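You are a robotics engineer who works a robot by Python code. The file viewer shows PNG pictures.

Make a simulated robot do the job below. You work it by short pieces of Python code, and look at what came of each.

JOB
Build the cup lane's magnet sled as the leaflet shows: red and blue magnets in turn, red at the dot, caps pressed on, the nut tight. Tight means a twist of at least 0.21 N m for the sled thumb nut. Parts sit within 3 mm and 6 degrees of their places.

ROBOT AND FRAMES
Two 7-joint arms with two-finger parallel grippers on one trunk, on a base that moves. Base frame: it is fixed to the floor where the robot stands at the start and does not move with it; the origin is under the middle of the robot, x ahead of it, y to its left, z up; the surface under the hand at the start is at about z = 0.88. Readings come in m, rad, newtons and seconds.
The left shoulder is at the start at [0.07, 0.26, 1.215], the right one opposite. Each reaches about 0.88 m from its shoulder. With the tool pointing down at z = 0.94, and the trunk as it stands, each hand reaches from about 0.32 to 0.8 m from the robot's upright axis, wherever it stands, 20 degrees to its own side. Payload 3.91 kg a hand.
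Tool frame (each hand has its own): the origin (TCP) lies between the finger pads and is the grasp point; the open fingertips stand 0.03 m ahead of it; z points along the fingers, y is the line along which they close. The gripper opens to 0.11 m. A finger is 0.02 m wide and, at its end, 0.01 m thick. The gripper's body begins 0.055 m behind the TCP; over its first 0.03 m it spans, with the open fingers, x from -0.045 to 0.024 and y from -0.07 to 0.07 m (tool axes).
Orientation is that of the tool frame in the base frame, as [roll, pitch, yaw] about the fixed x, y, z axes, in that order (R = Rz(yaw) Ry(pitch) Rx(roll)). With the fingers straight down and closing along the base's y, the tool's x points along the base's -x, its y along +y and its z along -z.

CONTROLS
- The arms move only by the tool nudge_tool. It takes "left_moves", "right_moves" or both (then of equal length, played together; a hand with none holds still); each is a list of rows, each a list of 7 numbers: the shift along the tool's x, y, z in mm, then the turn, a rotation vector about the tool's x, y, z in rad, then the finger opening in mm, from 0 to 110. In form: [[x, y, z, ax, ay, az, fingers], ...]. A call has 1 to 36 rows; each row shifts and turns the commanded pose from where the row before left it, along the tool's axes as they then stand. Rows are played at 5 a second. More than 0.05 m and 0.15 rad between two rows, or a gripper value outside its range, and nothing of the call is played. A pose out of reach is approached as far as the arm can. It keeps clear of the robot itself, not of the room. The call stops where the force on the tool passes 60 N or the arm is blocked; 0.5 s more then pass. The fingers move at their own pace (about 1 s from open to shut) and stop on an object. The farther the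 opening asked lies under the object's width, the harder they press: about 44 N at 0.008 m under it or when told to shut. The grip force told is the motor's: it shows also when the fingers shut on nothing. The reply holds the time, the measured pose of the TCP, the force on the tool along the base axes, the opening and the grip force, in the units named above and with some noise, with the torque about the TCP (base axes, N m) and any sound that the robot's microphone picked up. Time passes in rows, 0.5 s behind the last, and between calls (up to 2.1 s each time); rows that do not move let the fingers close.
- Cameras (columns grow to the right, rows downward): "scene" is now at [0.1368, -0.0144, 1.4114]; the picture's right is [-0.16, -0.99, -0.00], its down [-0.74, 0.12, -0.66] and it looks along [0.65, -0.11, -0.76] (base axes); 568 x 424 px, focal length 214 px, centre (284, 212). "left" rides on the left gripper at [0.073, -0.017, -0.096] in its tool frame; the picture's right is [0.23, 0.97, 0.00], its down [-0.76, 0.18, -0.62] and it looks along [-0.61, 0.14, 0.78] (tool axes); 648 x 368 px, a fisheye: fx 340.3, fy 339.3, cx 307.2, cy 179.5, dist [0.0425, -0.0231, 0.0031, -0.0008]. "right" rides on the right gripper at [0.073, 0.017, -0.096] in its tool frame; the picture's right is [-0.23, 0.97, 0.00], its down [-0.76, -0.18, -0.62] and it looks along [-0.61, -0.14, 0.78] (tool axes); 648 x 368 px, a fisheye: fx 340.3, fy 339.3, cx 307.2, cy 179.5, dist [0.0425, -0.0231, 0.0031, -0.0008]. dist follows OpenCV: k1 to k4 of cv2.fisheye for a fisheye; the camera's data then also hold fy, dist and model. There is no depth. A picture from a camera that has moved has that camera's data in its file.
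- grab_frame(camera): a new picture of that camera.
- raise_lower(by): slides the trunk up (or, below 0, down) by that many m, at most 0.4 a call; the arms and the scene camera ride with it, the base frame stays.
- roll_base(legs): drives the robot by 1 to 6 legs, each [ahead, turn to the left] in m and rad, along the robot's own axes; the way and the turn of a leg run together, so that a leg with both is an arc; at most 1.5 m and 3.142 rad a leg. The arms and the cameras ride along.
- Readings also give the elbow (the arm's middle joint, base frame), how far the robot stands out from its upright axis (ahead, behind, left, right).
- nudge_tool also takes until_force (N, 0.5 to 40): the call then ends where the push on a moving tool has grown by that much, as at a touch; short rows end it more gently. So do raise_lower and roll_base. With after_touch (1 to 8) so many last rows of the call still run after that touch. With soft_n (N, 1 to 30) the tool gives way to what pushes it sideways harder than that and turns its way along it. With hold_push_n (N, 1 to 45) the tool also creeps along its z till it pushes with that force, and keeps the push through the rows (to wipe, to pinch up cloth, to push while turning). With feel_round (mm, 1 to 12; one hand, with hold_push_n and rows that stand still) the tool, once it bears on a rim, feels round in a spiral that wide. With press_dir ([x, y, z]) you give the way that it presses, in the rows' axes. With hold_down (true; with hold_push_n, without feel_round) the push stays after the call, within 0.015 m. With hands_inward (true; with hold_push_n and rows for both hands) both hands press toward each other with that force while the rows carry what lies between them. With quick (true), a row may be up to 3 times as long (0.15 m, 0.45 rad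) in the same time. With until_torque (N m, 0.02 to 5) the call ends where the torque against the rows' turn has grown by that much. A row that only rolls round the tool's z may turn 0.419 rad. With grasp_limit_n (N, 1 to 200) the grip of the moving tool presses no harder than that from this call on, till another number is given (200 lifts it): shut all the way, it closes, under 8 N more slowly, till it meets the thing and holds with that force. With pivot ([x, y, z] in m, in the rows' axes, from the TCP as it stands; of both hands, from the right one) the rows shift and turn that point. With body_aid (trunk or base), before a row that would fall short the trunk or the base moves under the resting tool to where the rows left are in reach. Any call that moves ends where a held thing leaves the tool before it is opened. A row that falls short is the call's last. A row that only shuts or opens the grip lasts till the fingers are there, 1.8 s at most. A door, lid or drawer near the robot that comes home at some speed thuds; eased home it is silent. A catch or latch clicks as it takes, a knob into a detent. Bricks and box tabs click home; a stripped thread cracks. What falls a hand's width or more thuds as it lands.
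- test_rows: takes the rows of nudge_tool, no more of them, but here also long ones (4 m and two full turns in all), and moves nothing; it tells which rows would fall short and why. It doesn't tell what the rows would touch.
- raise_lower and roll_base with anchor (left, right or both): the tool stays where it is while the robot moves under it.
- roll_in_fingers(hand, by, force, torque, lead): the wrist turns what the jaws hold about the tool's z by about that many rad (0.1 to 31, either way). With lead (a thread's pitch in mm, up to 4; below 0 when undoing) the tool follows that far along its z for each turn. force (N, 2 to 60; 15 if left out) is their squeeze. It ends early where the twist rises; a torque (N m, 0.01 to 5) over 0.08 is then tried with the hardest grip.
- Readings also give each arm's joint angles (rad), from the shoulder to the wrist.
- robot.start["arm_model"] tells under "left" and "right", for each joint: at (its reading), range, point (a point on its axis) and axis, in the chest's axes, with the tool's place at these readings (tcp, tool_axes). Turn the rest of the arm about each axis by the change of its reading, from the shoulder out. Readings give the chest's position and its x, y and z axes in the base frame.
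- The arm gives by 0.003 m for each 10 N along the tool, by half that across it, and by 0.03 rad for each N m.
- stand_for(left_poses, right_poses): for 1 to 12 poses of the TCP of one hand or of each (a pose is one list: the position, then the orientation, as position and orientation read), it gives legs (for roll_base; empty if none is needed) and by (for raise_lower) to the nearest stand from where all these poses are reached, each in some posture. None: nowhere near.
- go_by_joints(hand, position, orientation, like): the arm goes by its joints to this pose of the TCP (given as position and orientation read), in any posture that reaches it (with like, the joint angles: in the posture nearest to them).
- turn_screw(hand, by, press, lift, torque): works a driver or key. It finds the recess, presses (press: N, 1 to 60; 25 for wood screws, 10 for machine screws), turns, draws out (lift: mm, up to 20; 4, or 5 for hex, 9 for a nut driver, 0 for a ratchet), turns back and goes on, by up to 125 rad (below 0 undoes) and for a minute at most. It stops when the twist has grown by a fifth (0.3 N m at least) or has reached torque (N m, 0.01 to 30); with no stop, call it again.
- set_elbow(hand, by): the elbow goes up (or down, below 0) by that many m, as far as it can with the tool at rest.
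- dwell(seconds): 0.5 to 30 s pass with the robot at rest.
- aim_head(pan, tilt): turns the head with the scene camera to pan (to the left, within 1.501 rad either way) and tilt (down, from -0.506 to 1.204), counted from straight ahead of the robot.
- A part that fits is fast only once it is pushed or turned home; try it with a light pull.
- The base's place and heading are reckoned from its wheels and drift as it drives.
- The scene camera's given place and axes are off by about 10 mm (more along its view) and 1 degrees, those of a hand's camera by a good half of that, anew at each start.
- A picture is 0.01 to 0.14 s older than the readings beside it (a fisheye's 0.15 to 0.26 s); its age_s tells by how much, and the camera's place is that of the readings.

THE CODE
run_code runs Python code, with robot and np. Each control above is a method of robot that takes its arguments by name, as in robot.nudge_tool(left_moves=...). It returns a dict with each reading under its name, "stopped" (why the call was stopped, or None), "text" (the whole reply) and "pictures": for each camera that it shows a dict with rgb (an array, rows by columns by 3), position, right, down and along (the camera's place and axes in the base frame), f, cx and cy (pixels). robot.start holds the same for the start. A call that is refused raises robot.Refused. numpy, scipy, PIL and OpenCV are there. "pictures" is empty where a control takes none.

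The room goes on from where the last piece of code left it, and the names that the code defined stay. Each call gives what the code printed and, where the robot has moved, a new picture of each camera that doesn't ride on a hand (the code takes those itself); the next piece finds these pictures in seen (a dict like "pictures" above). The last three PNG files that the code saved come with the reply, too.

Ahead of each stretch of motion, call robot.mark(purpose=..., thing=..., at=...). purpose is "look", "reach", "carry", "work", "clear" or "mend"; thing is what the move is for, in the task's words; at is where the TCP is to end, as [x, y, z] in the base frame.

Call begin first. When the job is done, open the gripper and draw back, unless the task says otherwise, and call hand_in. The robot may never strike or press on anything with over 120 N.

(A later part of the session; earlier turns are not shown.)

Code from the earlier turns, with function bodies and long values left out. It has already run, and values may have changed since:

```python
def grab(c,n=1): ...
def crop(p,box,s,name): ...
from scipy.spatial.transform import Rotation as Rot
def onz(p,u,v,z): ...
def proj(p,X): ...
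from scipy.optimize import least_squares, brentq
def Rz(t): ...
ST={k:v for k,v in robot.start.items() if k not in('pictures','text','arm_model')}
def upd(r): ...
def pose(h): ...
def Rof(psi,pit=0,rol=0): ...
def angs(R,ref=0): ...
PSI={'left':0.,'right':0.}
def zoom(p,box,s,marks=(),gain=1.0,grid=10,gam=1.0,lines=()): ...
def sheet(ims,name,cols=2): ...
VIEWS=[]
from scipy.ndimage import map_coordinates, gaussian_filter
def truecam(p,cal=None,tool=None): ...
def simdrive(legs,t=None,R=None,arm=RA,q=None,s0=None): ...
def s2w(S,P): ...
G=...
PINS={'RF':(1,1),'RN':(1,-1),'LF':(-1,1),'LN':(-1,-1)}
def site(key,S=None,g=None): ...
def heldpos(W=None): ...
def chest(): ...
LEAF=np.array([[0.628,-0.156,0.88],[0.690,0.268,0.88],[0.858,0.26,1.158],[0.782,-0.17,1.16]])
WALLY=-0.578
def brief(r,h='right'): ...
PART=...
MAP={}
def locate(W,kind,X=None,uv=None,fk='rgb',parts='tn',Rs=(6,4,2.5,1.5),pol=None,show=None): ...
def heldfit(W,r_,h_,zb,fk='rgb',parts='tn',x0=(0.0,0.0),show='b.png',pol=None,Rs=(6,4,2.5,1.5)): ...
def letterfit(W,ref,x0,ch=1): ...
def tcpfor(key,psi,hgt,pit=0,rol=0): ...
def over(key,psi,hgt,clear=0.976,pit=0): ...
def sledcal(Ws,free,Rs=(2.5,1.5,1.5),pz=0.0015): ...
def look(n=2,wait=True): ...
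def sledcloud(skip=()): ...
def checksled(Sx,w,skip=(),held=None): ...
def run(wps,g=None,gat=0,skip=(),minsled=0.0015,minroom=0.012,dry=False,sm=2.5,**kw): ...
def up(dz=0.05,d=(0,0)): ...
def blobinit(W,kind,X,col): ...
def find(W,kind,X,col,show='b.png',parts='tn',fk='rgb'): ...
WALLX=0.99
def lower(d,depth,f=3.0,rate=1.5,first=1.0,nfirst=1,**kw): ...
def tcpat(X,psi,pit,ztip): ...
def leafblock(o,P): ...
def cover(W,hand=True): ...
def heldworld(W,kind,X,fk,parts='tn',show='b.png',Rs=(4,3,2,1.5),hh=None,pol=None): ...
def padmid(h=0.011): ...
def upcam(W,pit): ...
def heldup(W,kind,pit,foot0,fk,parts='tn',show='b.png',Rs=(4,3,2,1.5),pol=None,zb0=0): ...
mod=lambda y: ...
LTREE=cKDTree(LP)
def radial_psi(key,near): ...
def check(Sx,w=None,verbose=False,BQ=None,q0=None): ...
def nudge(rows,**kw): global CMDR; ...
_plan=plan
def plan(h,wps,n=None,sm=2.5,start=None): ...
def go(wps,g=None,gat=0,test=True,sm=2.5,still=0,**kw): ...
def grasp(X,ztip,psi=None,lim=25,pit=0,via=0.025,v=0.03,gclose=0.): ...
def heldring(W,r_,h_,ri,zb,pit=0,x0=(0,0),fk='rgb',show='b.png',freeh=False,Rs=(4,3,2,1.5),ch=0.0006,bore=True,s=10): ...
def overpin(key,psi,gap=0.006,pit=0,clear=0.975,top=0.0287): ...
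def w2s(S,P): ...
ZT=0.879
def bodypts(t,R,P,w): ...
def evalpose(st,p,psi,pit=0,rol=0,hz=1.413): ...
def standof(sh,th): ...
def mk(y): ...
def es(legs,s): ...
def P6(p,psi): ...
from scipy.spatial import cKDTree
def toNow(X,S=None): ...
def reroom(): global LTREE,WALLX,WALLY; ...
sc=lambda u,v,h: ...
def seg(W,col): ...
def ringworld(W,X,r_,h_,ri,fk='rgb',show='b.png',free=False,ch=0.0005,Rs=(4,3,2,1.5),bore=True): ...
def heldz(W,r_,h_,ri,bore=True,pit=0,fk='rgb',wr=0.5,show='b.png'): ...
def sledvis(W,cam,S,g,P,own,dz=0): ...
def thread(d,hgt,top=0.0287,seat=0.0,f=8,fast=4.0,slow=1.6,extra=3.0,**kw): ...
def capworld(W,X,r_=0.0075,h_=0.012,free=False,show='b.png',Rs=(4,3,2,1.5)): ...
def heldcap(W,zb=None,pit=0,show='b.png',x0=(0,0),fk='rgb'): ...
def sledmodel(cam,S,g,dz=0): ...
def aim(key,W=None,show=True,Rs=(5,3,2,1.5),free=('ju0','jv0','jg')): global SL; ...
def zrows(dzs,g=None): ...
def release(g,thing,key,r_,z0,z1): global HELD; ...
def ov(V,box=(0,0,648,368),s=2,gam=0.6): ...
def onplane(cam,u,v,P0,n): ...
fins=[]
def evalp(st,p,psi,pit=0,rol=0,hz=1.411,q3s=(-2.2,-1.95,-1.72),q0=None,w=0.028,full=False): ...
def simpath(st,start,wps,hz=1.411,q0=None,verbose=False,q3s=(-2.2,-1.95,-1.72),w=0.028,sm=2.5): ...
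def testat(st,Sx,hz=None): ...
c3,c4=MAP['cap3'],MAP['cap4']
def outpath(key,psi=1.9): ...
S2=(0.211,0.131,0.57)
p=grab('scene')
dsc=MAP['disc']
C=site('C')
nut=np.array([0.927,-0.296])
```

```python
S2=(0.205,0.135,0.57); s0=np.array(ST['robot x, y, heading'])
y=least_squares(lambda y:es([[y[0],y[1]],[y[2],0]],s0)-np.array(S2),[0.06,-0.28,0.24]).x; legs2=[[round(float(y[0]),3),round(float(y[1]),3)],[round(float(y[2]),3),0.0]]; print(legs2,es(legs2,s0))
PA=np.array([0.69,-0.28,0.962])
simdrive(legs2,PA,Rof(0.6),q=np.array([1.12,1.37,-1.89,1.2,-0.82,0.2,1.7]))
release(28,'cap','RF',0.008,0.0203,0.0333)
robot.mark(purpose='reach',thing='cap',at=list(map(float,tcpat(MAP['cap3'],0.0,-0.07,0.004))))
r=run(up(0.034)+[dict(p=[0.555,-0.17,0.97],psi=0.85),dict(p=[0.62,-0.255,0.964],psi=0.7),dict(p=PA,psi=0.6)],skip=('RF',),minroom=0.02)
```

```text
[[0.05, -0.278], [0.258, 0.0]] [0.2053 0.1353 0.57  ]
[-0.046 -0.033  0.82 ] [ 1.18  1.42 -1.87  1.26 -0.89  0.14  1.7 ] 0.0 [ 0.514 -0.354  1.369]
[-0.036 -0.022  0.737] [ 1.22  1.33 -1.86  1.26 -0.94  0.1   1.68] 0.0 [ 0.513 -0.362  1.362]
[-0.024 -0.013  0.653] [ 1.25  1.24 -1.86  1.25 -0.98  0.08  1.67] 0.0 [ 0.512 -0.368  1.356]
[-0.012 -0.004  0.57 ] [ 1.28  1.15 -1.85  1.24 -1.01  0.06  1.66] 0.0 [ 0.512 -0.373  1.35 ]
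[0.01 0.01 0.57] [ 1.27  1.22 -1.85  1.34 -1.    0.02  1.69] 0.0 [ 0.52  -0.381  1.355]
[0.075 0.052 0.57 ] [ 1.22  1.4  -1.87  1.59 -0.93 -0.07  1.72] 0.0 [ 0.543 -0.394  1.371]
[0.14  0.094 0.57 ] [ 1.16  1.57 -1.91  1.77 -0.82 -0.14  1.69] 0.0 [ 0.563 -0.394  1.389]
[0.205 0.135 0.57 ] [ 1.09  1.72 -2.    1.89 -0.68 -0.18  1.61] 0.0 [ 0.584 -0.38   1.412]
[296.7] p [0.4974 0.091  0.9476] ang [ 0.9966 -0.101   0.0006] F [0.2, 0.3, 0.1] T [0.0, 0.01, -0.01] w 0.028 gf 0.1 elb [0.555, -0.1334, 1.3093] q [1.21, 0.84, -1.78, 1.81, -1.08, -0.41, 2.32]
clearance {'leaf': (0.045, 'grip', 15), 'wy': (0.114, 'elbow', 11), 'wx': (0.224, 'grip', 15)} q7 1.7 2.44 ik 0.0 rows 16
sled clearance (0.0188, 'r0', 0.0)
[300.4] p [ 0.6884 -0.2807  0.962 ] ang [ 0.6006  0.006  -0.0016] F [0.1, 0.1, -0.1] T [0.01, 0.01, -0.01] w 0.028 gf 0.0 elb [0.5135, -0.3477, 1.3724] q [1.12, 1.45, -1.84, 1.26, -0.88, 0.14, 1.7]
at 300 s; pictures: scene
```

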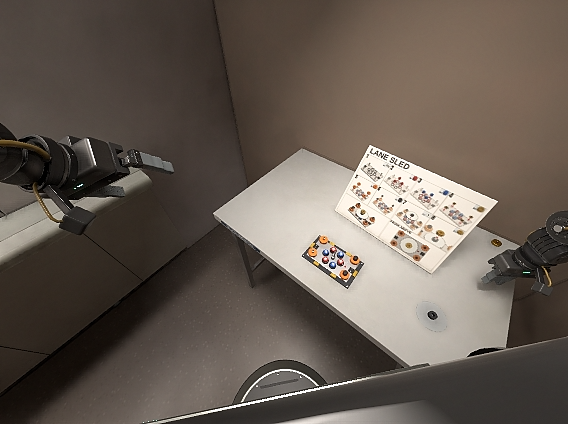

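```python
Wd0=look(3,wait=False); pS0=grab('scene',3)
r=upd(robot.roll_base(legs=legs2,anchor='right')); print(r['text'])
CMDR=pose('right')[1]; print(angs(CMDR,PSI['right']))
Wd1=look(3,wait=False); pS1=grab('scene',3)
sheet([zoom(V,(0,0,648,368),2,gam=0.6,grid=40) for V in (Wd0,Wd1)],'a.png',cols=1); crop(pS1,(150,150,568,424),3,'b.png')
```

```text
clock: 308.5
left_position: [0.497, 0.5523, 1.3507]
left_orientation: [-2.668, 0.599, -2.333]
left_force: [0.0, -0.3, -0.4]
left_ft_torque: [-0.02, 0.0, 0.0]
left_grip_width: 0.1099
left_finger_force: 0.0
left_joint angles: [2.18, 0.827, -1.684, 2.48, -1.18, -0.182, -2.899]
left_elbow: [0.1851, 0.7356, 1.567]
right_position: [0.6796, -0.2892, 0.9616]
right_orientation: [-3.141, -0.001, -2.552]
right_force: [0.6, -0.1, 0.1]
right_ft_torque: [0.0, 0.01, -0.02]
right_grip_width: 0.028
right_finger_force: 0.1
right_joint angles: [1.002, 1.721, -1.927, 1.901, -0.663, -0.182, 1.611]
right_elbow: [0.576, -0.3854, 1.413]
trunk travel left (down, up): [-0.918, 0.022]
robot x, y, heading: [0.2043, 0.1361, 0.56]
stands out: [0.497, 0.284, 0.587, 0.699]
chest position: [0.2036, 0.1351, 1.4076]
chest axes: [[0.8493, 0.528, 0.0001], [-0.528, 0.8493, 0.0], [0.0, -0.0001, 1.0]]
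head pan, tilt: [-0.164, 0.855]
(np.float64(0.5895926535897935), np.float64(0.001000000000000112), np.float64(-0.0005926535897933793))
at 308 s; pictures: scene, a.png, b.png
```

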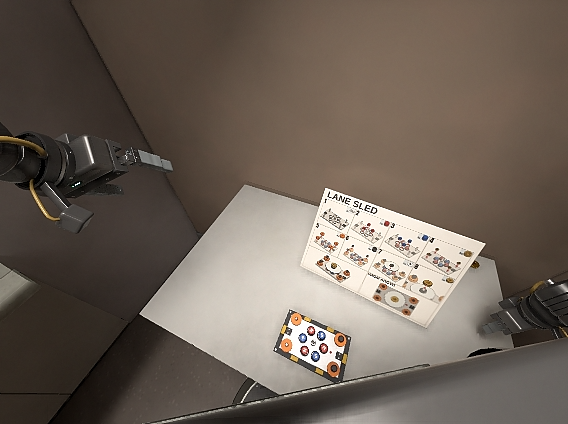

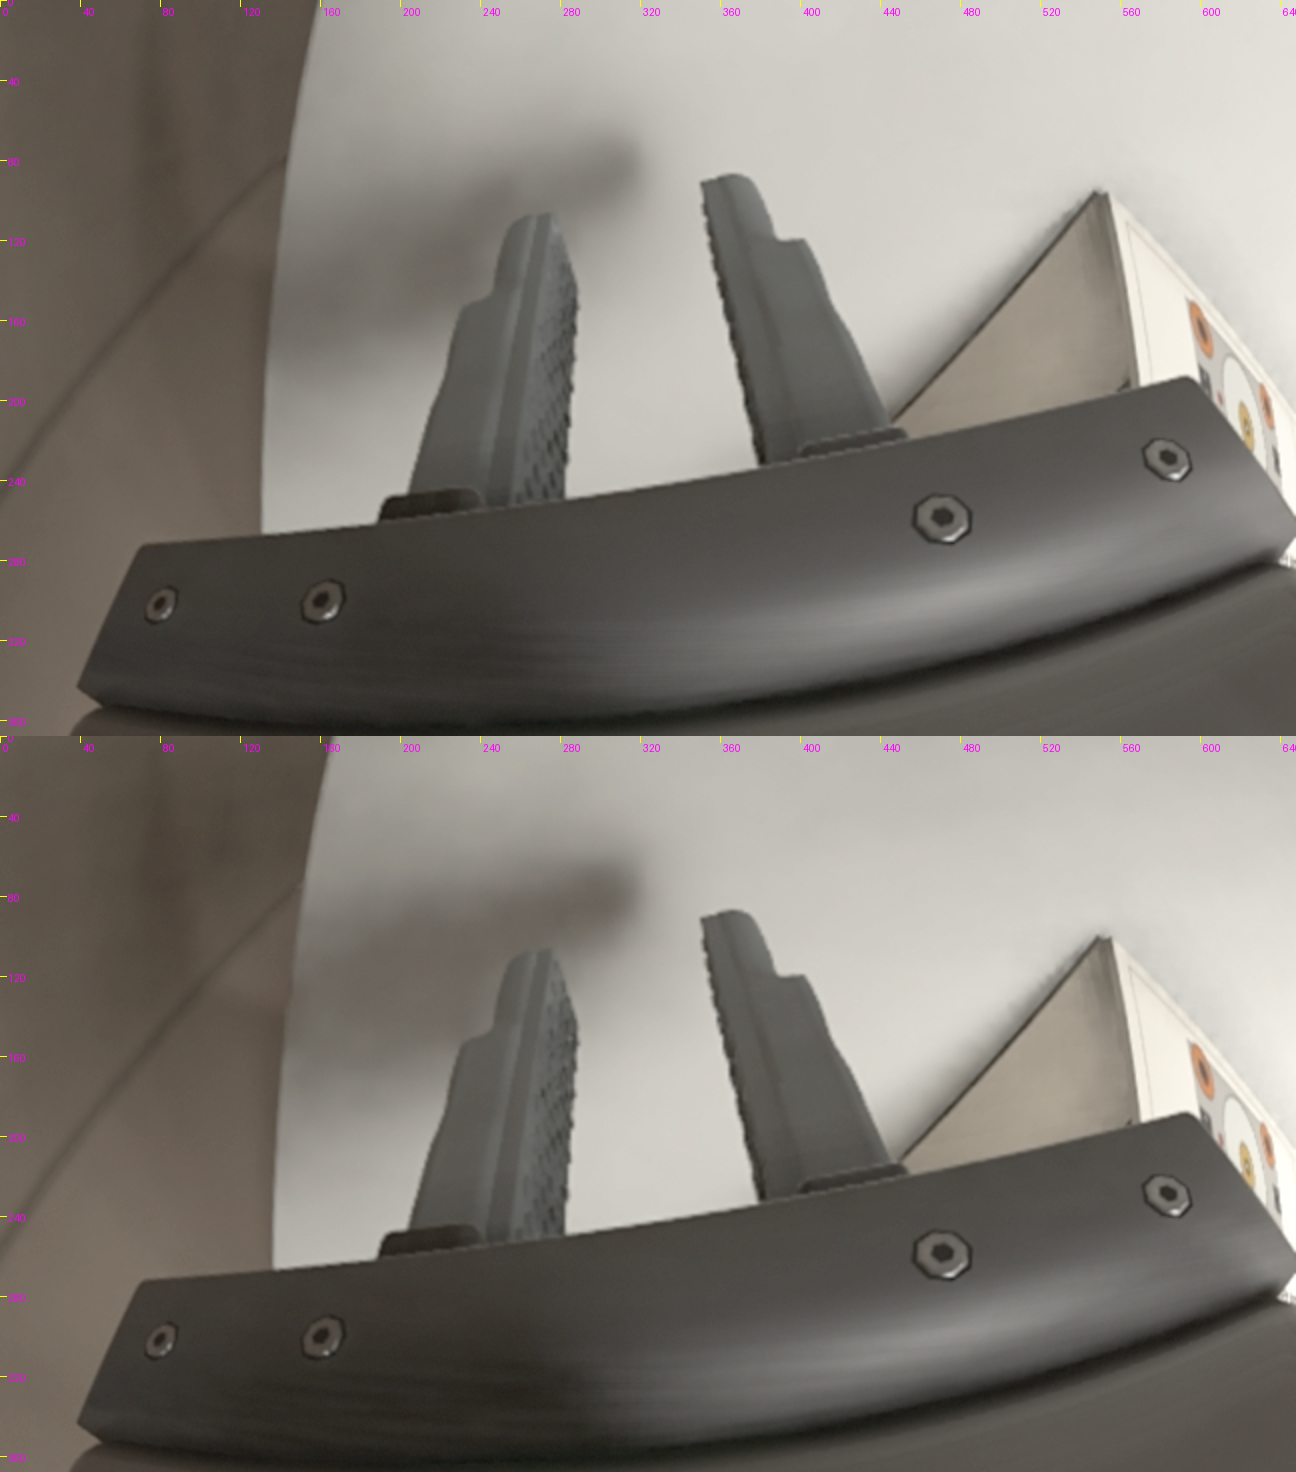

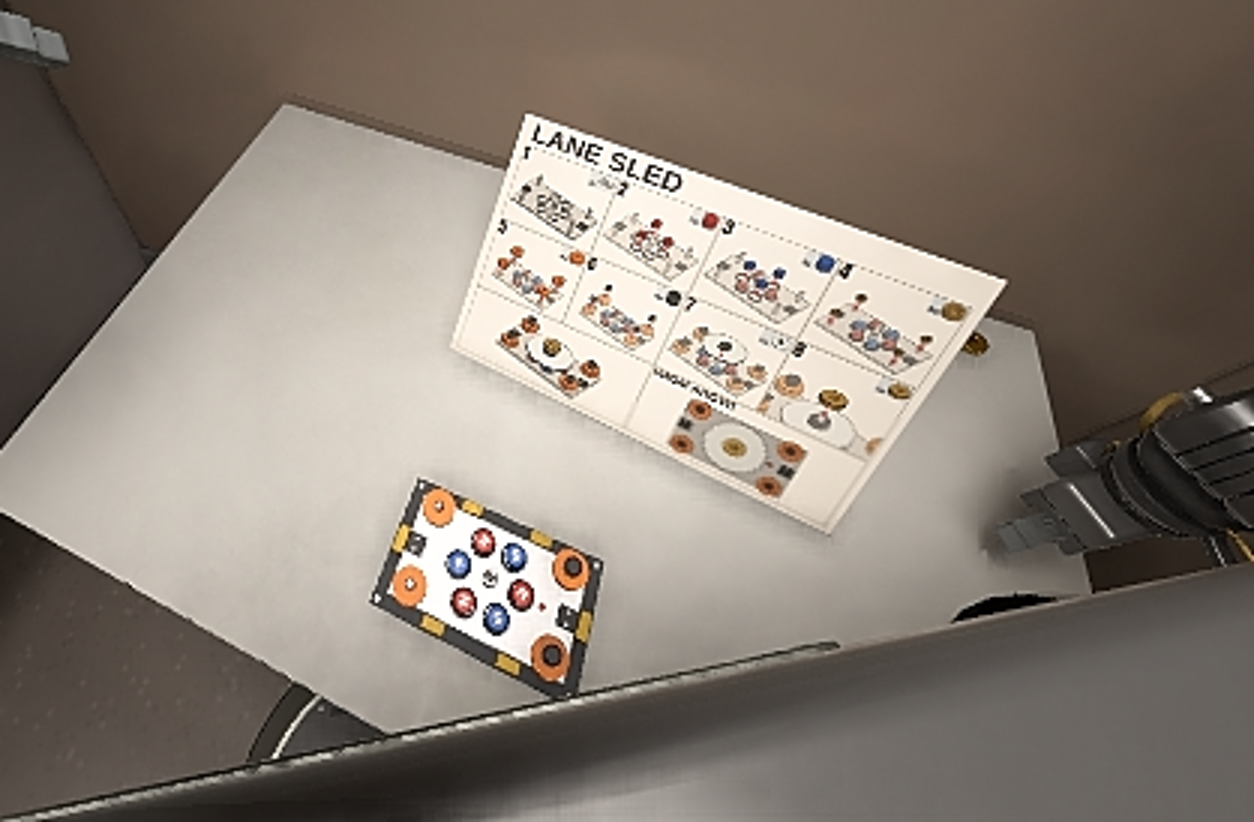

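```python
import cv2
def match(A,B,uv,h=12,s=14):
    a=cv2.cvtColor(A['rgb'],cv2.COLOR_RGB2GRAY); b=cv2.cvtColor(B['rgb'],cv2.COLOR_RGB2GRAY); u,v=map(int,uv)
    T=cv2.resize(a[v-h:v+h,u-h:u+h],None,fx=4,fy=4,interpolation=cv2.INTER_CUBIC); I=cv2.resize(b[v-h-s:v+h+s,u-h-s:u+h+s],None,fx=4,fy=4,interpolation=cv2.INTER_CUBIC)
    m=cv2.matchTemplate(I,T,cv2.TM_CCOEFF_NORMED); k=np.unravel_index(m.argmax(),m.shape); return np.array(uv)+[k[1]/4-s,k[0]/4-s]
uv0=(554,96.5); uv1=match(Wd0,Wd1,uv0); c0=onz(truecam(Wd0),*uv0,ZT+0.003); c1=onz(truecam(Wd1),*uv1,ZT+0.003); print(uv1,c0,c1,c1-c0,toNow(LEAF[0]))
def tabedge(V):
    g=V['rgb'].astype(float).mean(2); P=[]
    for v in range(5,250,10):
        row=gaussian_filter(g[v,110:190],1); dr=np.diff(row); k=dr.argmax(); k=k+0.5*(dr[k-1]-dr[k+1])/(dr[k-1]-2*dr[k]+dr[k+1]); P.append(onz(truecam(V),110+k+0.5,v,ZT))
    P=np.array(P); return np.polyfit(P[:,0]-0.7,P[:,1],1)
print(tabedge(Wd0),tabedge(Wd1))
sheet([zoom(pS0,(300,220,380,300),9,grid=10),zoom(pS1,(268,305,358,385),9,grid=10)],'a.png')
sheet([zoom(pS0,(355,132,385,162),12),zoom(pS0,(483,187,513,217),12),zoom(pS0,(418,257,448,287),12),zoom(pS0,(322,193,352,223),12),zoom(pS1,(312,173,342,203),12),zoom(pS1,(470,228,500,258),12),zoom(pS1,(411,312,441,342),12),zoom(pS1,(286,250,316,280),12)],'b.png',cols=4)
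```

```text
[555.5  100.75] [ 0.6364 -0.1372  0.882 ] [ 0.6312 -0.1415  0.882 ] [-0.0052 -0.0043  0.    ] [ 0.6293 -0.148   0.88  ]
[-0.0134 -0.3719] [-0.0177 -0.3762]
at 308 s; pictures: a.png, b.png
```

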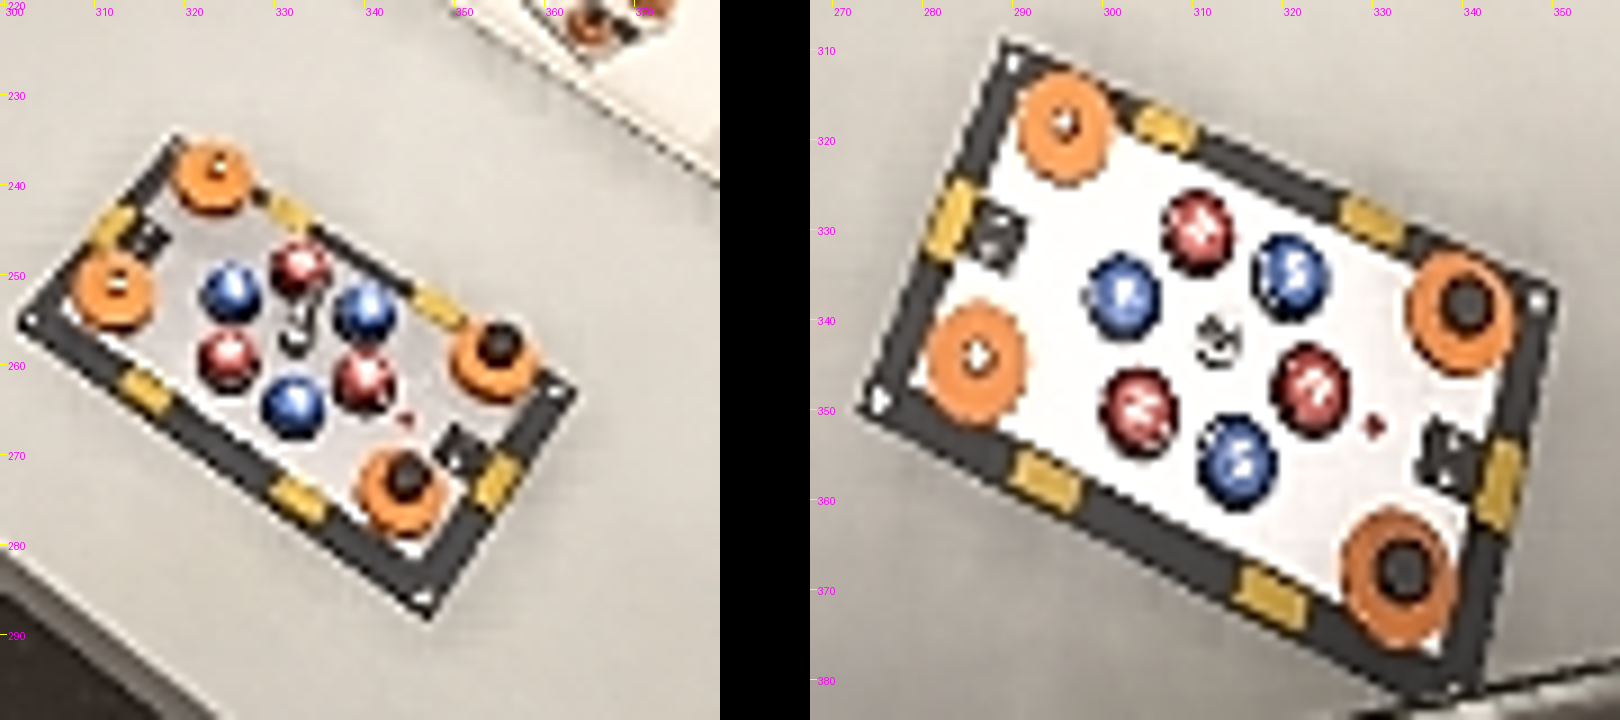

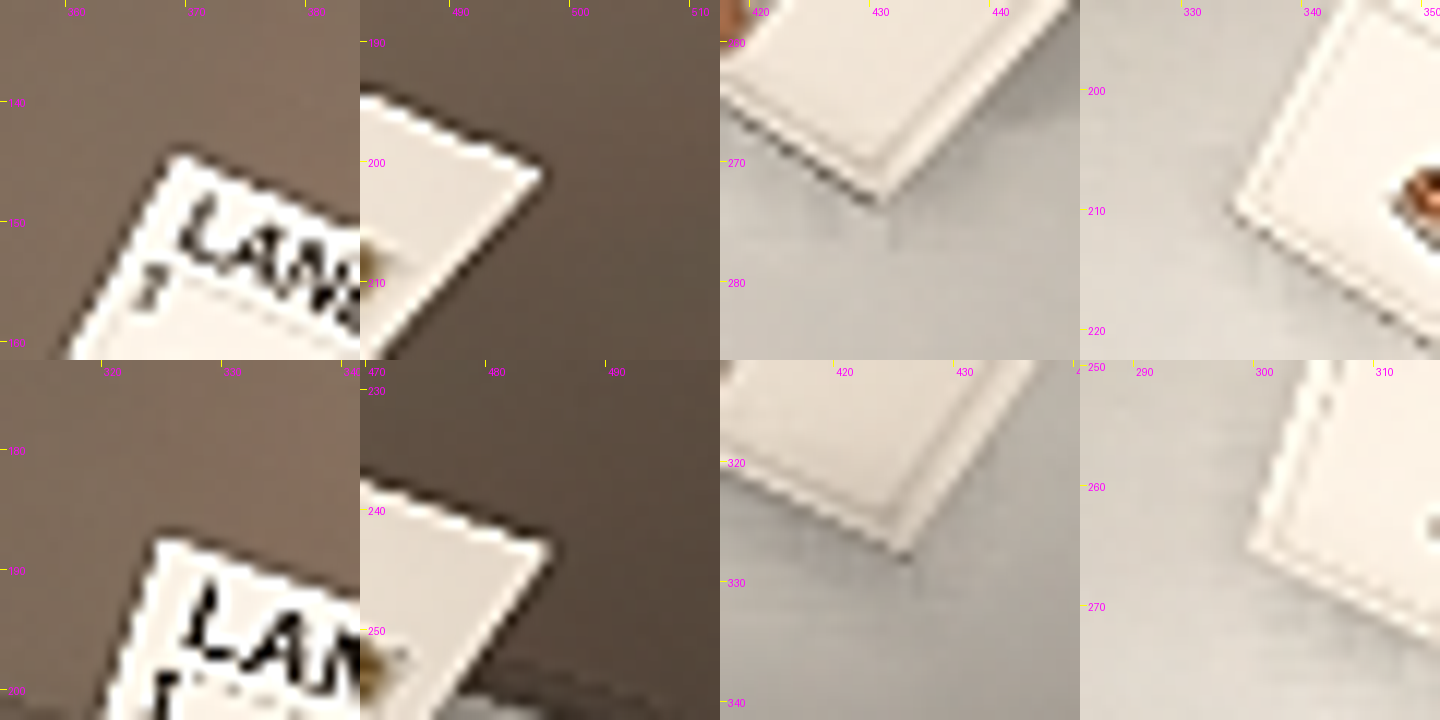

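```python
SLN=np.array([0.4634,0.160,-1.584]); zp=G['zp']
def J(su,sv): return s2w(SLN,[su*G['ku'],sv*G['kv'],ZT+G['kz']])[0]
print(PINS, J(1,1))
def P_(k,z): return np.r_[site(k,SLN),zp+z]
dotP=s2w(SLN,[G['du'],0,zp])[0]
o0=[(J(-1,-1),(30,320)),(J(1,-1),(421,596)),(J(1,1),(555,390)),(dotP,(406,419)),(P_('RF',0.033),(499,343)),(P_('RN',0.033),(408,474)),(P_('LF',0.0287),(218,166)),(P_('LN',0.0287),(117,284))]
o1=[(J(-1,1),(1013,61)),(J(-1,-1),(879,400)),(J(1,1),(1537,300)),(dotP,(1374,426)),(P_('RF',0.033),(1466,305)),(P_('RN',0.033),(1404,571)),(P_('LF',0.0287),(1065,121)),(P_('LN',0.0287),(977,355))]
U0=np.array([[300+(u+.5)/9-.5,220+(v+.5)/9-.5] for _,(u,v) in o0]+[(431.0,273.4),(334.2,209.8),(369.3,144.0),(498.2,200.8)])
U1=np.array([[268+(u-810+.5)/9-.5,305+(v+.5)/9-.5] for _,(u,v) in o1]+[(425.0,327.8),(299.3,265.2),(324.7,187.0),(485.8,242.9)])
def leafq(y):
    b=np.array([y[0],y[1],ZT+0.003]); e_=np.array([np.sin(y[2]),np.cos(y[2]),0]); a_=np.array([e_[1],-e_[0],0]); u=a_*np.sin(y[5])+np.array([0,0,np.cos(y[5])])
    return np.array([b,b+e_*y[3],b+e_*y[3]+u*y[4],b+u*y[4]])
def camerr(p,y):
    M=np.stack([p['right'],p['down'],p['along']],1); q=dict(p); q['position']=np.array(p['position'])+M@y[:3]; M=M@Rot.from_rotvec(y[3:6]).as_matrix(); q['right'],q['down'],q['along']=M.T; return q
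def drift(P,y): 
    Q=np.array(P,float).copy(); Q[...,:2]=(Q[...,:2]-c0[:2])@Rz(y[2])[:2,:2].T+c0[:2]+y[:2]; return Q
def res(y):
    L=leafq(y[:6]); A=np.vstack([[a for a,_ in o0],L]); B=drift(np.vstack([[a for a,_ in o1],L]),y[12:15])
    return np.r_[((proj(camerr(pS0,y[6:12]),A)-U0)/0.3).ravel(),((proj(camerr(pS1,y[6:12]),B)-U1)/0.3).ravel(),(y[:2]-c0[:2])/0.002,(y[12:14]-(c1-c0)[:2])/0.002,(y[14]+0.004)/0.006,y[6:9]/0.01,y[9:12]/0.015]
s=least_squares(res,np.r_[0.636,-0.137,0.13,0.42,0.32,0.5,np.zeros(9)],x_scale=0.01); y=s.x; print(y.round(4),np.sqrt(np.mean(s.fun**2)))
LN_=leafq(y[:6]); print(LN_.round(4)); print(toNow(np.array(LEAF),SLN).round(4))
cov=np.linalg.inv(s.jac.T@s.jac); print(np.sqrt(np.diag(cov)).round(4))
Lnow=drift(LN_,y[12:15]); SLnow=np.r_[drift(np.r_[SLN[:2],0],y[12:15])[:2],SLN[2]+y[14]]; print(Lnow.round(4),SLnow)
```

```text
{'RF': (1, 1), 'RN': (1, -1), 'LF': (-1, 1), 'LN': (-1, -1)} [0.5171 0.0675 0.885 ]
[ 0.6361 -0.1402  0.1062  0.422   0.3038  0.5094  0.0125  0.0028  0.0031 -0.0101 -0.0075  0.0041 -0.0029 -0.005  -0.0069] 0.6819500804299271
[[ 0.6361 -0.1402  0.882 ]
 [ 0.6808  0.2794  0.882 ]
 [ 0.8281  0.2637  1.1472]
 [ 0.7834 -0.1559  1.1472]]
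[[ 0.6293 -0.148   0.88  ]
 [ 0.6887  0.2764  0.88  ]
 [ 0.8568  0.2694  1.158 ]
 [ 0.7833 -0.1611  1.16  ]]
[0.0011 0.001  0.0039 0.0013 0.001  0.0072 0.0028 0.0027 0.0022 0.0033 0.0034 0.0026 0.0009 0.0008 0.002 ]
[[ 0.6332 -0.1452  0.882 ]
 [ 0.6808  0.2741  0.882 ]
 [ 0.828   0.2574  1.1472]
 [ 0.7804 -0.1619  1.1472]] [ 0.4625  0.1562 -1.5909]
at 308 s; pictures: none, as the robot has not moved
```

```python
finsN=toNow(np.array(fins),SLnow); wx_now=toNow([0.99,-0.1],SLnow)[0]; print(wx_now)
for k in ('cap3','cap4'): MAP[k]=toNow({'cap3':[0.938,-0.0545],'cap4':[0.918,0.106]}[k],SLnow)
MAP['nut']=drift(np.array([0.927,-0.296,0]),y[12:15])[:2]; MAP['disc']=drift(np.r_[MAP['disc'],0],y[12:15])[:2]
LEAF=Lnow.copy(); n_=np.cross(LEAF[1]-LEAF[0],LEAF[3]-LEAF[0]); n_/=np.linalg.norm(n_); n_*=np.sign(n_[0])
gr=np.array([LEAF[0]+(LEAF[1]-LEAF[0])*a+(LEAF[3]-LEAF[0])*b for a in np.linspace(0,1,85) for b in np.linspace(0,1,62)])
LD0=np.vstack([gr,gr+n_*0.004,finsN]); SL0=SLnow.copy(); SL=SLnow.copy()
def reroom():
    global LTREE,WALLX,WALLY
    LTREE=cKDTree(toNow(LD0)); WALLX=float(toNow([wx_now,-0.1])[0]); WALLY=float(toNow([0.5,-0.575])[1])
reroom(); print(WALLX,WALLY,{k:MAP[k].round(4) for k in ('cap3','cap4','nut','disc')})
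st2=tuple(ST['robot x, y, heading']); hz=ST['chest position'][2]; c3,c4=MAP['cap3'],MAP['cap4']
for pit in (-0.08,-0.12,-0.16):
    for z in (0.004,0.03):
        rs=evalp(st2,tcpat(c3,0.0,pit,z),0.0,pit,hz=hz); print(pit,z,[(min(r_['leaf'].items(),key=lambda a:a[1]),r_['wx'][0],str(r_['wx'][1])) for r_ in rs])
for pit in (0,-0.04,-0.08):
    for z in (0.004,0.02):
        rs=evalp(st2,tcpat(c4,0.05,pit,z),0.05,pit,hz=hz); print(pit,z,[(min(r_['leaf'].items(),key=lambda a:a[1]),r_['wx'][0],str(r_['wx'][1])) for r_ in rs])
```

```text
0.9883245850263962
0.9883245850263962 -0.575 {'cap3': array([ 0.9364, -0.0517]), 'cap4': array([0.9165, 0.1088]), 'nut': array([ 0.923, -0.303]), 'disc': array([ 0.4918, -0.185 ])}
-0.08 0.004 [(('cam', 0.04), 0.012, 'grip'), (('cam', 0.04), 0.012, 'grip'), (('cam', 0.04), 0.012, 'grip')]
-0.08 0.03 [(('cam', 0.046), 0.012, 'grip'), (('cam', 0.046), 0.012, 'grip'), (('cam', 0.046), 0.012, 'grip')]
-0.12 0.004 [(('cam', 0.035), 0.015, 'grip'), (('cam', 0.035), 0.015, 'grip'), (('cam', 0.035), 0.015, 'grip')]
-0.12 0.03 [(('cam', 0.041), 0.015, 'grip'), (('cam', 0.041), 0.015, 'grip'), (('cam', 0.041), 0.015, 'grip')]
-0.16 0.004 [(('cam', 0.03), 0.019, 'grip'), (('cam', 0.03), 0.019, 'grip'), (('cam', 0.03), 0.019, 'grip')]
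-0.16 0.03 [(('cam', 0.036), 0.019, 'grip'), (('cam', 0.036), 0.019, 'grip'), (('cam', 0.036), 0.019, 'grip')]
0 0.004 [(('cam', 0.028), 0.016, 'wrist'), (('cam', 0.028), 0.016, 'wrist'), (('cam', 0.028), 0.015, 'wrist')]
0 0.02 [(('cam', 0.031), 0.016, 'wrist'), (('cam', 0.031), 0.016, 'wrist'), (('cam', 0.031), 0.015, 'wrist')]
-0.04 0.004 [(('cam', 0.026), 0.024, 'wrist'), (('cam', 0.026), 0.024, 'wrist'), (('cam', 0.026), 0.023, 'wrist')]
-0.04 0.02 [(('cam', 0.028), 0.024, 'wrist'), (('cam', 0.028), 0.024, 'wrist'), (('cam', 0.028), 0.023, 'wrist')]
-0.08 0.004 [(('wrist', 0.022), 0.028, 'grip'), (('cam', 0.024), 0.028, 'grip'), (('cam', 0.024), 0.028, 'grip')]
-0.08 0.02 [(('wrist', 0.023), 0.028, 'grip'), (('cam', 0.026), 0.028, 'grip'), (('cam', 0.026), 0.028, 'grip')]
at 308 s; pictures: none, as the robot has not moved
```

```python
psi,pit=0.0,-0.15; X=c3
wp=[dict(p=[0.835,-0.28,0.955],psi=0.2,pit=-0.05),dict(p=[0.915,-0.19,0.945],psi=0.03,pit=-0.14),dict(p=tcpat(X,psi,pit,0.028),psi=psi,pit=pit,v=0.03)]
robot.mark(purpose='reach',thing='cap',at=list(map(float,tcpat(X,psi,pit,0.004))))
Sx=simpath(st2,(pose('right')[0],PSI['right'],0),wp,hz=hz,q0=np.array(ST['right_joint angles']))
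r=run(wp,minroom=0.015)
W=look(3); Wc3=W; X=capworld(W,X,*PART['cap'],Rs=(8,5,3,2,1.5))[:2]; zoom(W,(0,0,648,368),2,gam=0.6,grid=40).save('a.png')
```

```text
{'wrist': (0.045, 7), 'cam': (0.023, 11), 'grip': (0.046, 2), 'wx': (0.018, 14)} q7 1.58 2.55 q4 1.89 ik 0.0 rows 15
clearance {'leaf': (0.023, 'cam', 11), 'wy': (0.101, 'elbow', 0), 'wx': (0.018, 'grip', 14)} q7 1.59 2.55 ik 0.0 rows 15
sled clearance (9,)
[311.8] p [ 0.9342 -0.0517  0.9359] ang [ 0.0056 -0.151   0.0016] F [-0.1, -0.4, -0.4] T [0.02, 0.0, -0.01] w 0.028 gf 0.2 elb [0.7438, -0.184, 1.3149] q [1.18, 0.97, -1.71, 1.2, -0.95, -0.15, 2.34]
at [ 0.936  -0.0511] r,h [ 7.83 13.05] rms 0.15 36
at 312 s; pictures: scene, b.png, a.png
```

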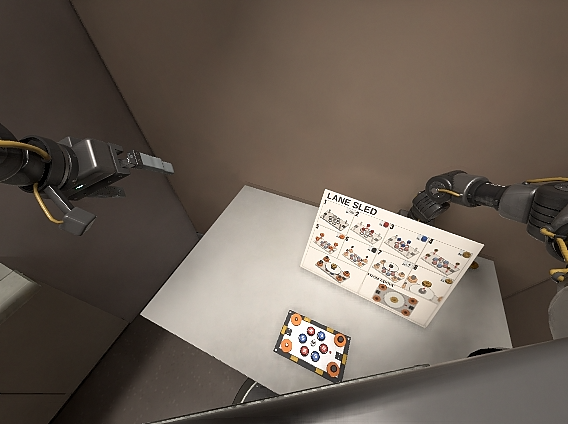

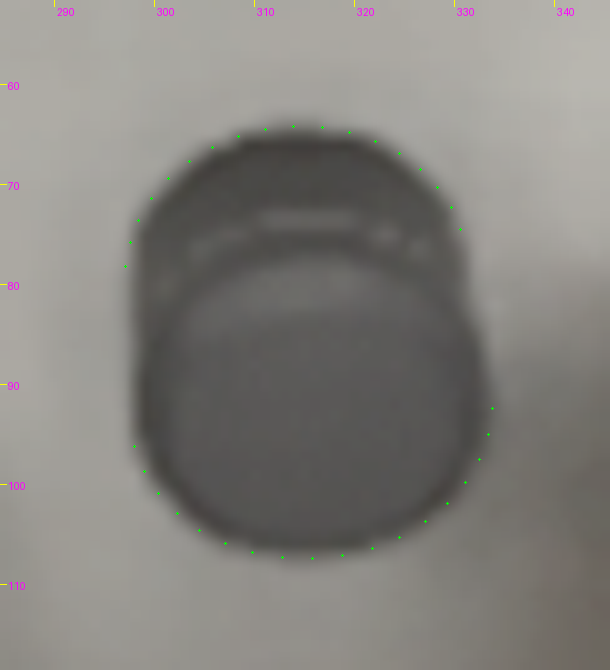

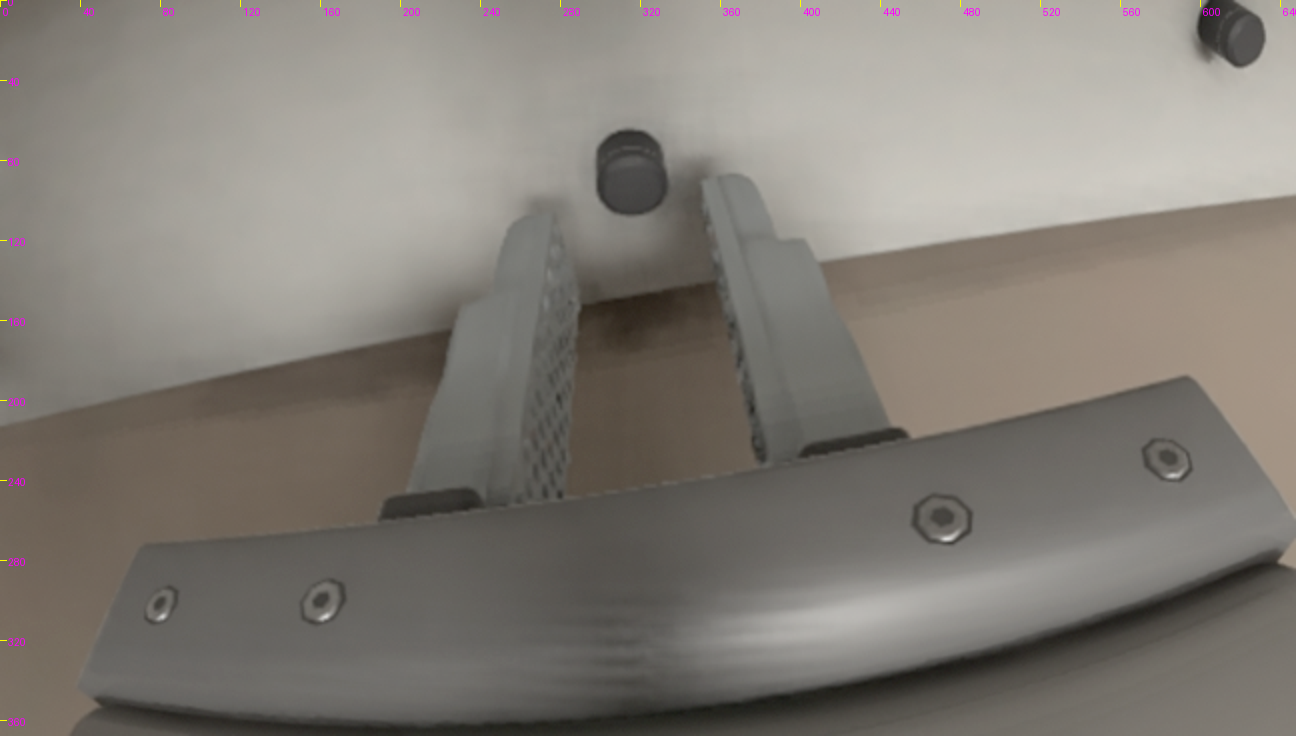

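```python
x4=capworld(Wc3,c4,*PART['cap'],Rs=(8,5,3,2,1.5),show='c.png'); MAP['cap4']=c4=x4[:2]
r=grasp(X,0.0045,pit=pit,via=0.014,lim=45)
W=look(4,wait=False); Wc3b=W; print((pose('right')[0][2]-ZT)/np.cos(pit))
for zb in (0.0335,0.0345,0.0355): heldcap(W,zb,pit=pit,show='b.png' if zb==0.0345 else None)
```

```text
at [0.9159 0.109 ] r,h [ 7.78 13.41] rms 0.21 29
clearance {'leaf': (0.032, 'cam', 2), 'wy': (0.317, 'elbow', 0), 'wx': (0.018, 'grip', 0)} q7 2.41 2.55 ik 0.0 rows 3
[314.2] p [ 0.9319 -0.0518  0.9141] ang [-0.0016 -0.148   0.0016] F [-1.1, 0.4, 0.4] T [0.02, 0.02, 0.02] w 0.0146 gf 44.7 elb [0.7425, -0.1746, 1.3056] q [1.14, 0.94, -1.74, 1.15, -0.88, -0.13, 2.35]
0.03549861113784563
foot in tool [ 1.03 -0.14 33.34] r,h [ 7.77 12.91] rms 0.52 36
foot in tool [ 0.43 -0.22 34.43] r,h [ 7.87 12.91] rms 0.52 36
foot in tool [-0.17 -0.31 35.53] r,h [ 7.97 12.92] rms 0.49 36
at 314 s; pictures: scene, c.png, b.png
```

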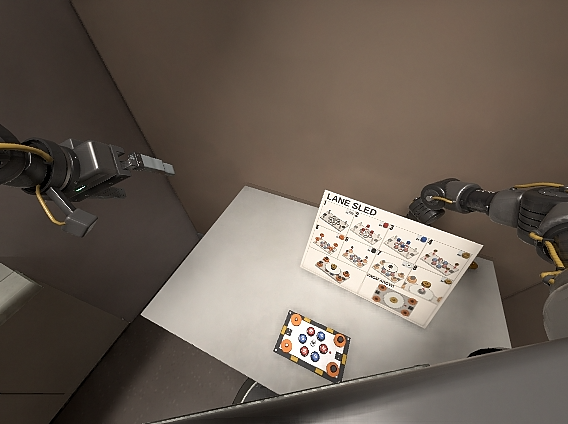

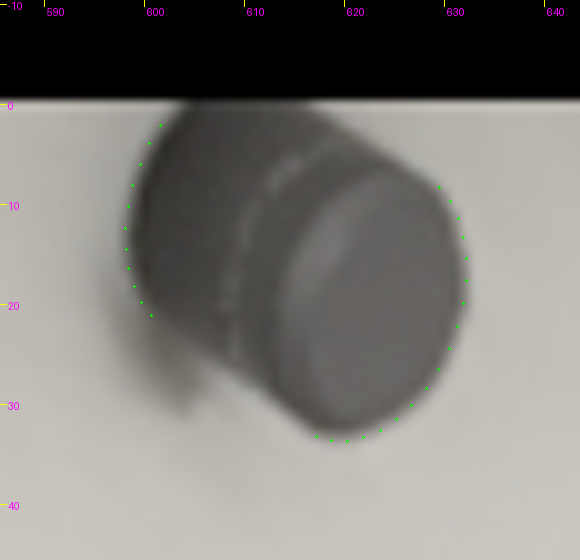

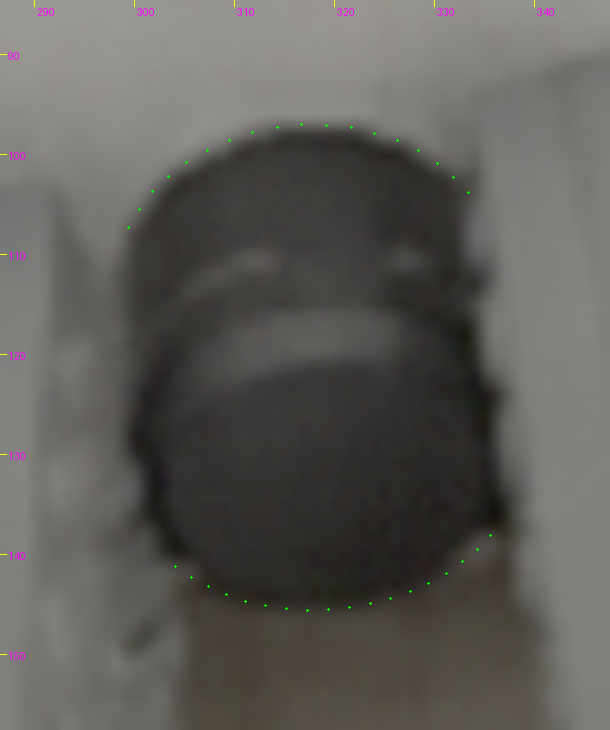

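```python
HELD=heldcap(W,0.035,pit=pit,show=None)
key='LN'; psi=1.9; t,R=pose('right')
def outw(pit,key,psi): return [dict(p=[0.918,-0.19,0.945],psi=0.03,pit=min(pit,-0.06)),dict(p=[0.835,-0.283,0.955],psi=0.2,pit=pit),dict(p=[0.68,-0.275,0.958],psi=0.7,pit=pit),dict(p=[0.595,-0.2,0.958],psi=1.15,pit=pit),dict(p=[0.603,-0.05,0.96],psi=1.5,pit=pit),dict(p=[0.57,0.13,0.977],psi=min(psi,1.8),pit=pit),dict(p=[0.5,0.205,0.978],psi=psi,pit=pit)][:7 if key=='LN' else 6]+overpin(key,psi,clear=0.976,gap=0.005,pit=pit)
wp=up(0.022,(0,-0.006))+outw(pit,key,psi)
Sx=simpath(st2,(t,PSI['right'],pit),wp,hz=hz,q0=np.array(ST['right_joint angles']))
Sx=run(wp,dry=True)
```

```text
foot in tool [ 0.13 -0.27 34.98] r,h [ 7.92 12.91] rms 0.51 36
{'elbow': (0.05, 22), 'fore': (0.054, 0), 'wrist': (0.042, 5), 'cam': (0.023, 2), 'grip': (0.03, 16), 'wx': (0.019, 0)} q7 1.09 2.54 q4 2.39 ik 0.0 rows 31
clearance {'leaf': (0.023, 'cam', 2), 'wy': (0.098, 'elbow', 12), 'wx': (0.019, 'grip', 0)} q7 1.09 2.55 ik 0.0 rows 31
sled clearance (0.0041, 'LN', 31.0)
every row is in reach
at 314 s; pictures: scene
```

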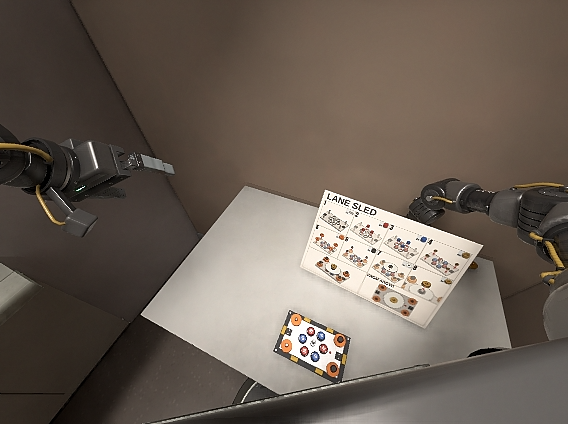

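```python
robot.mark(purpose='carry',thing='cap',at=list(map(float,tcpfor(key,psi,0.0203,pit))))
r=run(wp,minroom=0.015)
d,hgt=aim(key,Rs=(8,5,3,2,1.5)); H2=heldcap(VIEWS[-1],0.035,pit=pit,show=None)
```

```text
clearance {'leaf': (0.023, 'cam', 2), 'wy': (0.098, 'elbow', 12), 'wx': (0.019, 'grip', 0)} q7 1.09 2.55 ik 0.0 rows 31
sled clearance (0.0041, 'LN', 31.0)
[320.8] p [0.4283 0.2193 0.9612] ang [ 1.9016 -0.15    0.0026] F [-0.1, -0.4, -1.1] T [0.03, 0.0, 0.01] w 0.0146 gf 44.8 elb [0.677, 0.1723, 1.2739] q [1.25, -0.05, -2.15, 2.23, -1.21, -0.72, 2.45]
sled [ 0.4622  0.157  -1.5934  0.0016] med 0.24 n 76
jig [0.3, 0.42, 2.07] to go (mm) [ 0.85 -0.82] part bottom above plate 32.6
foot in tool [ 0.17 -0.22 34.97] r,h [ 7.92 12.93] rms 0.23 36
at 321 s; pictures: scene, a.png, b.png
```

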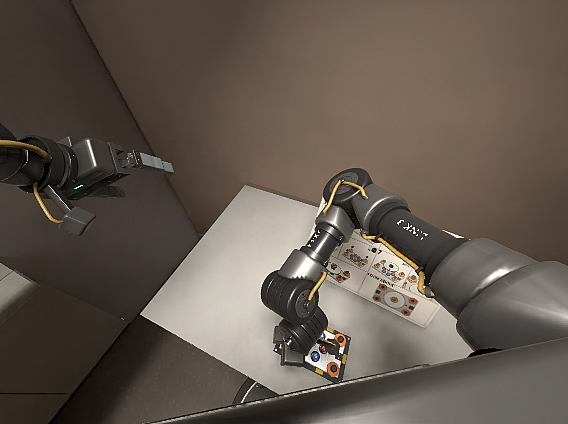

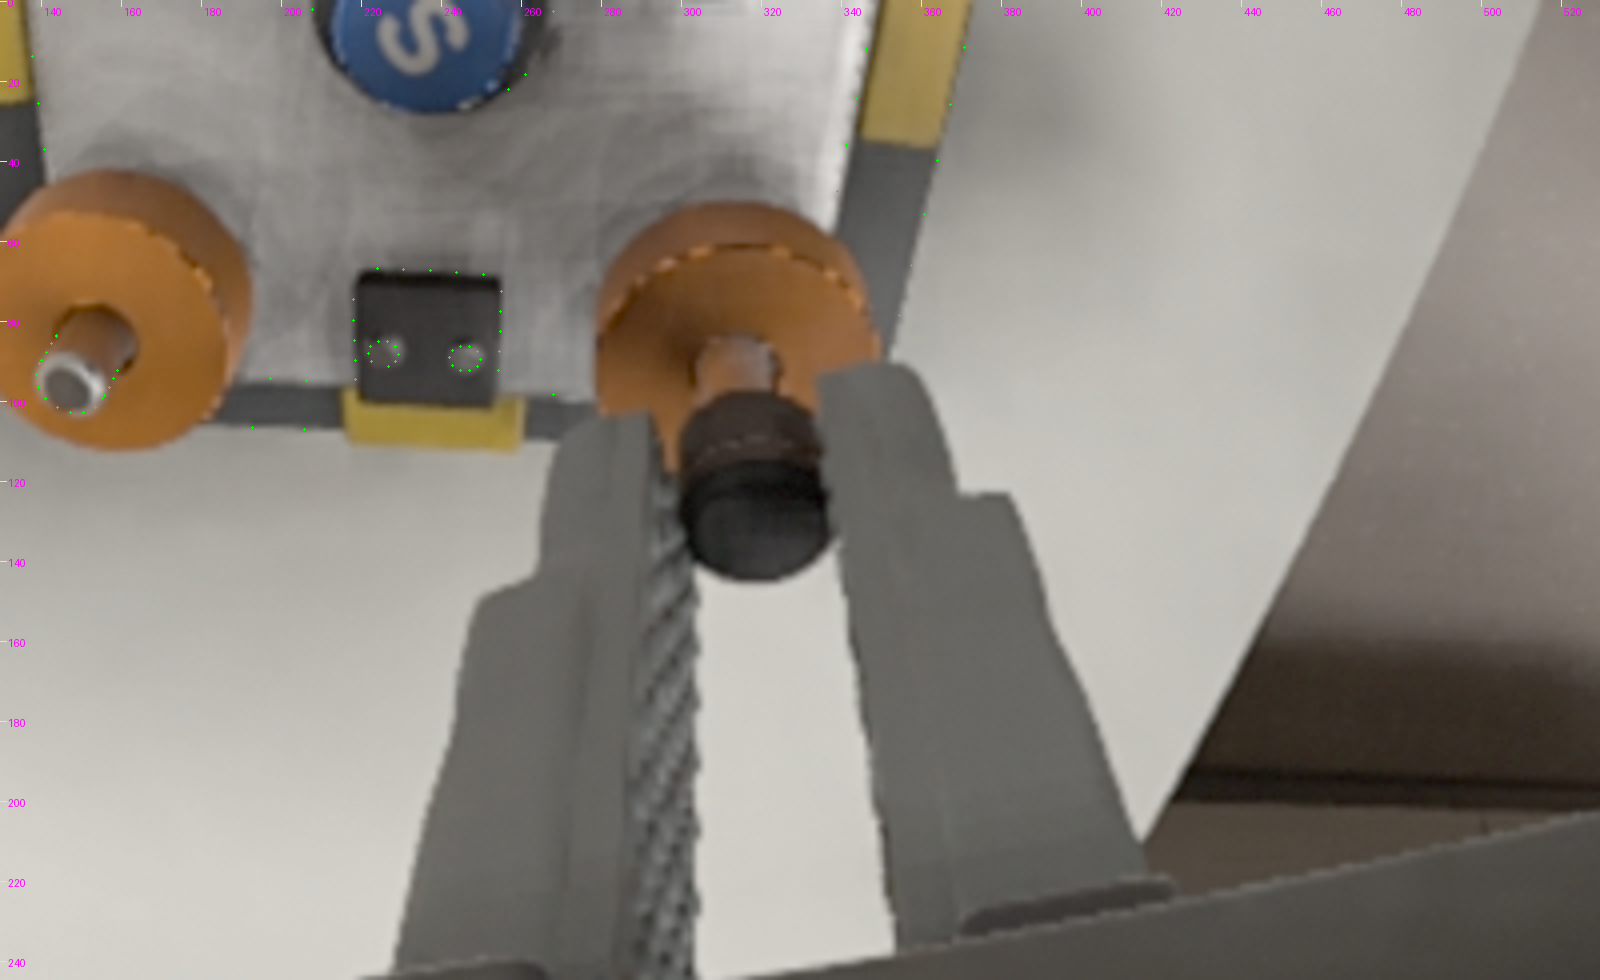

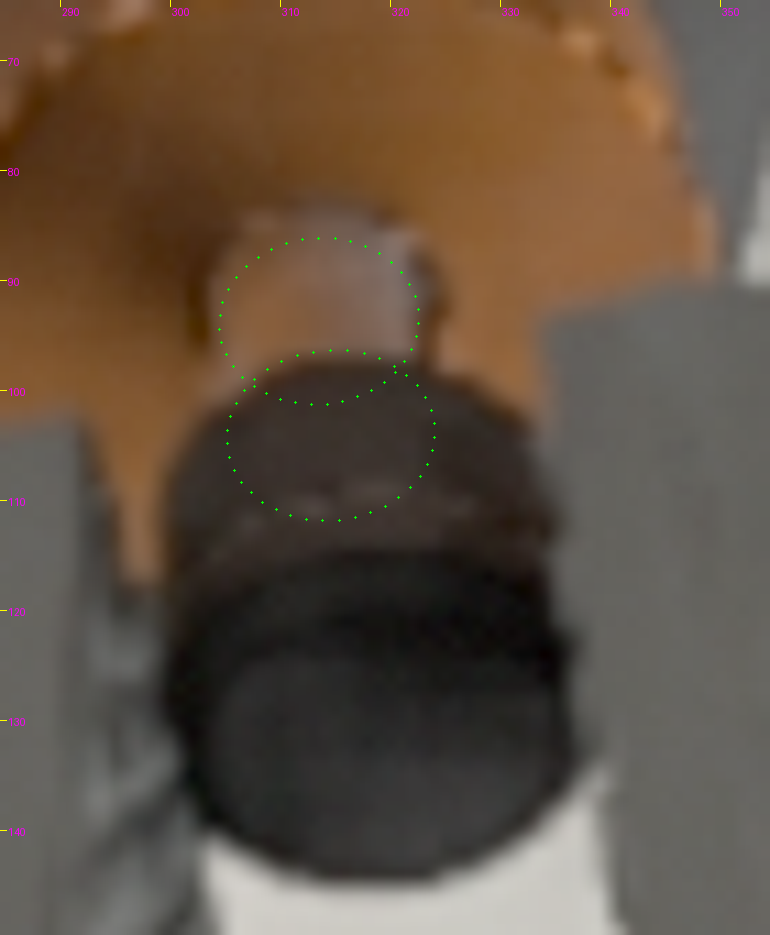

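```python
robot.mark(purpose='work',thing='cap',at=list(map(float,tcpfor(key,psi,0.0203,pit))))
r=thread(d,hgt,seat=0.0203,f=14,fast=1.6,extra=7); print('bottom above plate',(heldpos()[2]-G['zp'])*1000)
W=look(wait=False); d,hgt=aim(key,W); H2=heldcap(W,0.035,pit=pit,show=None,x0=HELD['xy'])
```

```text
[324.4] p [0.4283 0.2184 0.9476] ang [ 1.9016 -0.152   0.0026] F [0.9, 0.2, 0.3] T [0.04, -0.04, 0.01] w 0.0146 gf 44.4 elb [0.6767, 0.1639, 1.2638] q [1.22, -0.02, -2.15, 2.2, -1.18, -0.74, 2.39]
   >> heard: snap
   >> stopped in row 13 (right hand): the force on the tool changed by as much as was asked; the commanded pose now lies on the row's line, as far along as the tool got
14 rows
bottom above plate 20.502708330994324
sled [ 0.4612  0.1572 -1.5918 -0.0004] med 0.24 n 79
jig [0.57, 0.7, 2.46] to go (mm) [-0.18  0.49] part bottom above plate 20.9
foot in tool [ 0.15 -0.21 35.  ] r,h [ 7.92 12.93] rms 0.69 29
at 324 s; pictures: scene, a.png, b.png
```

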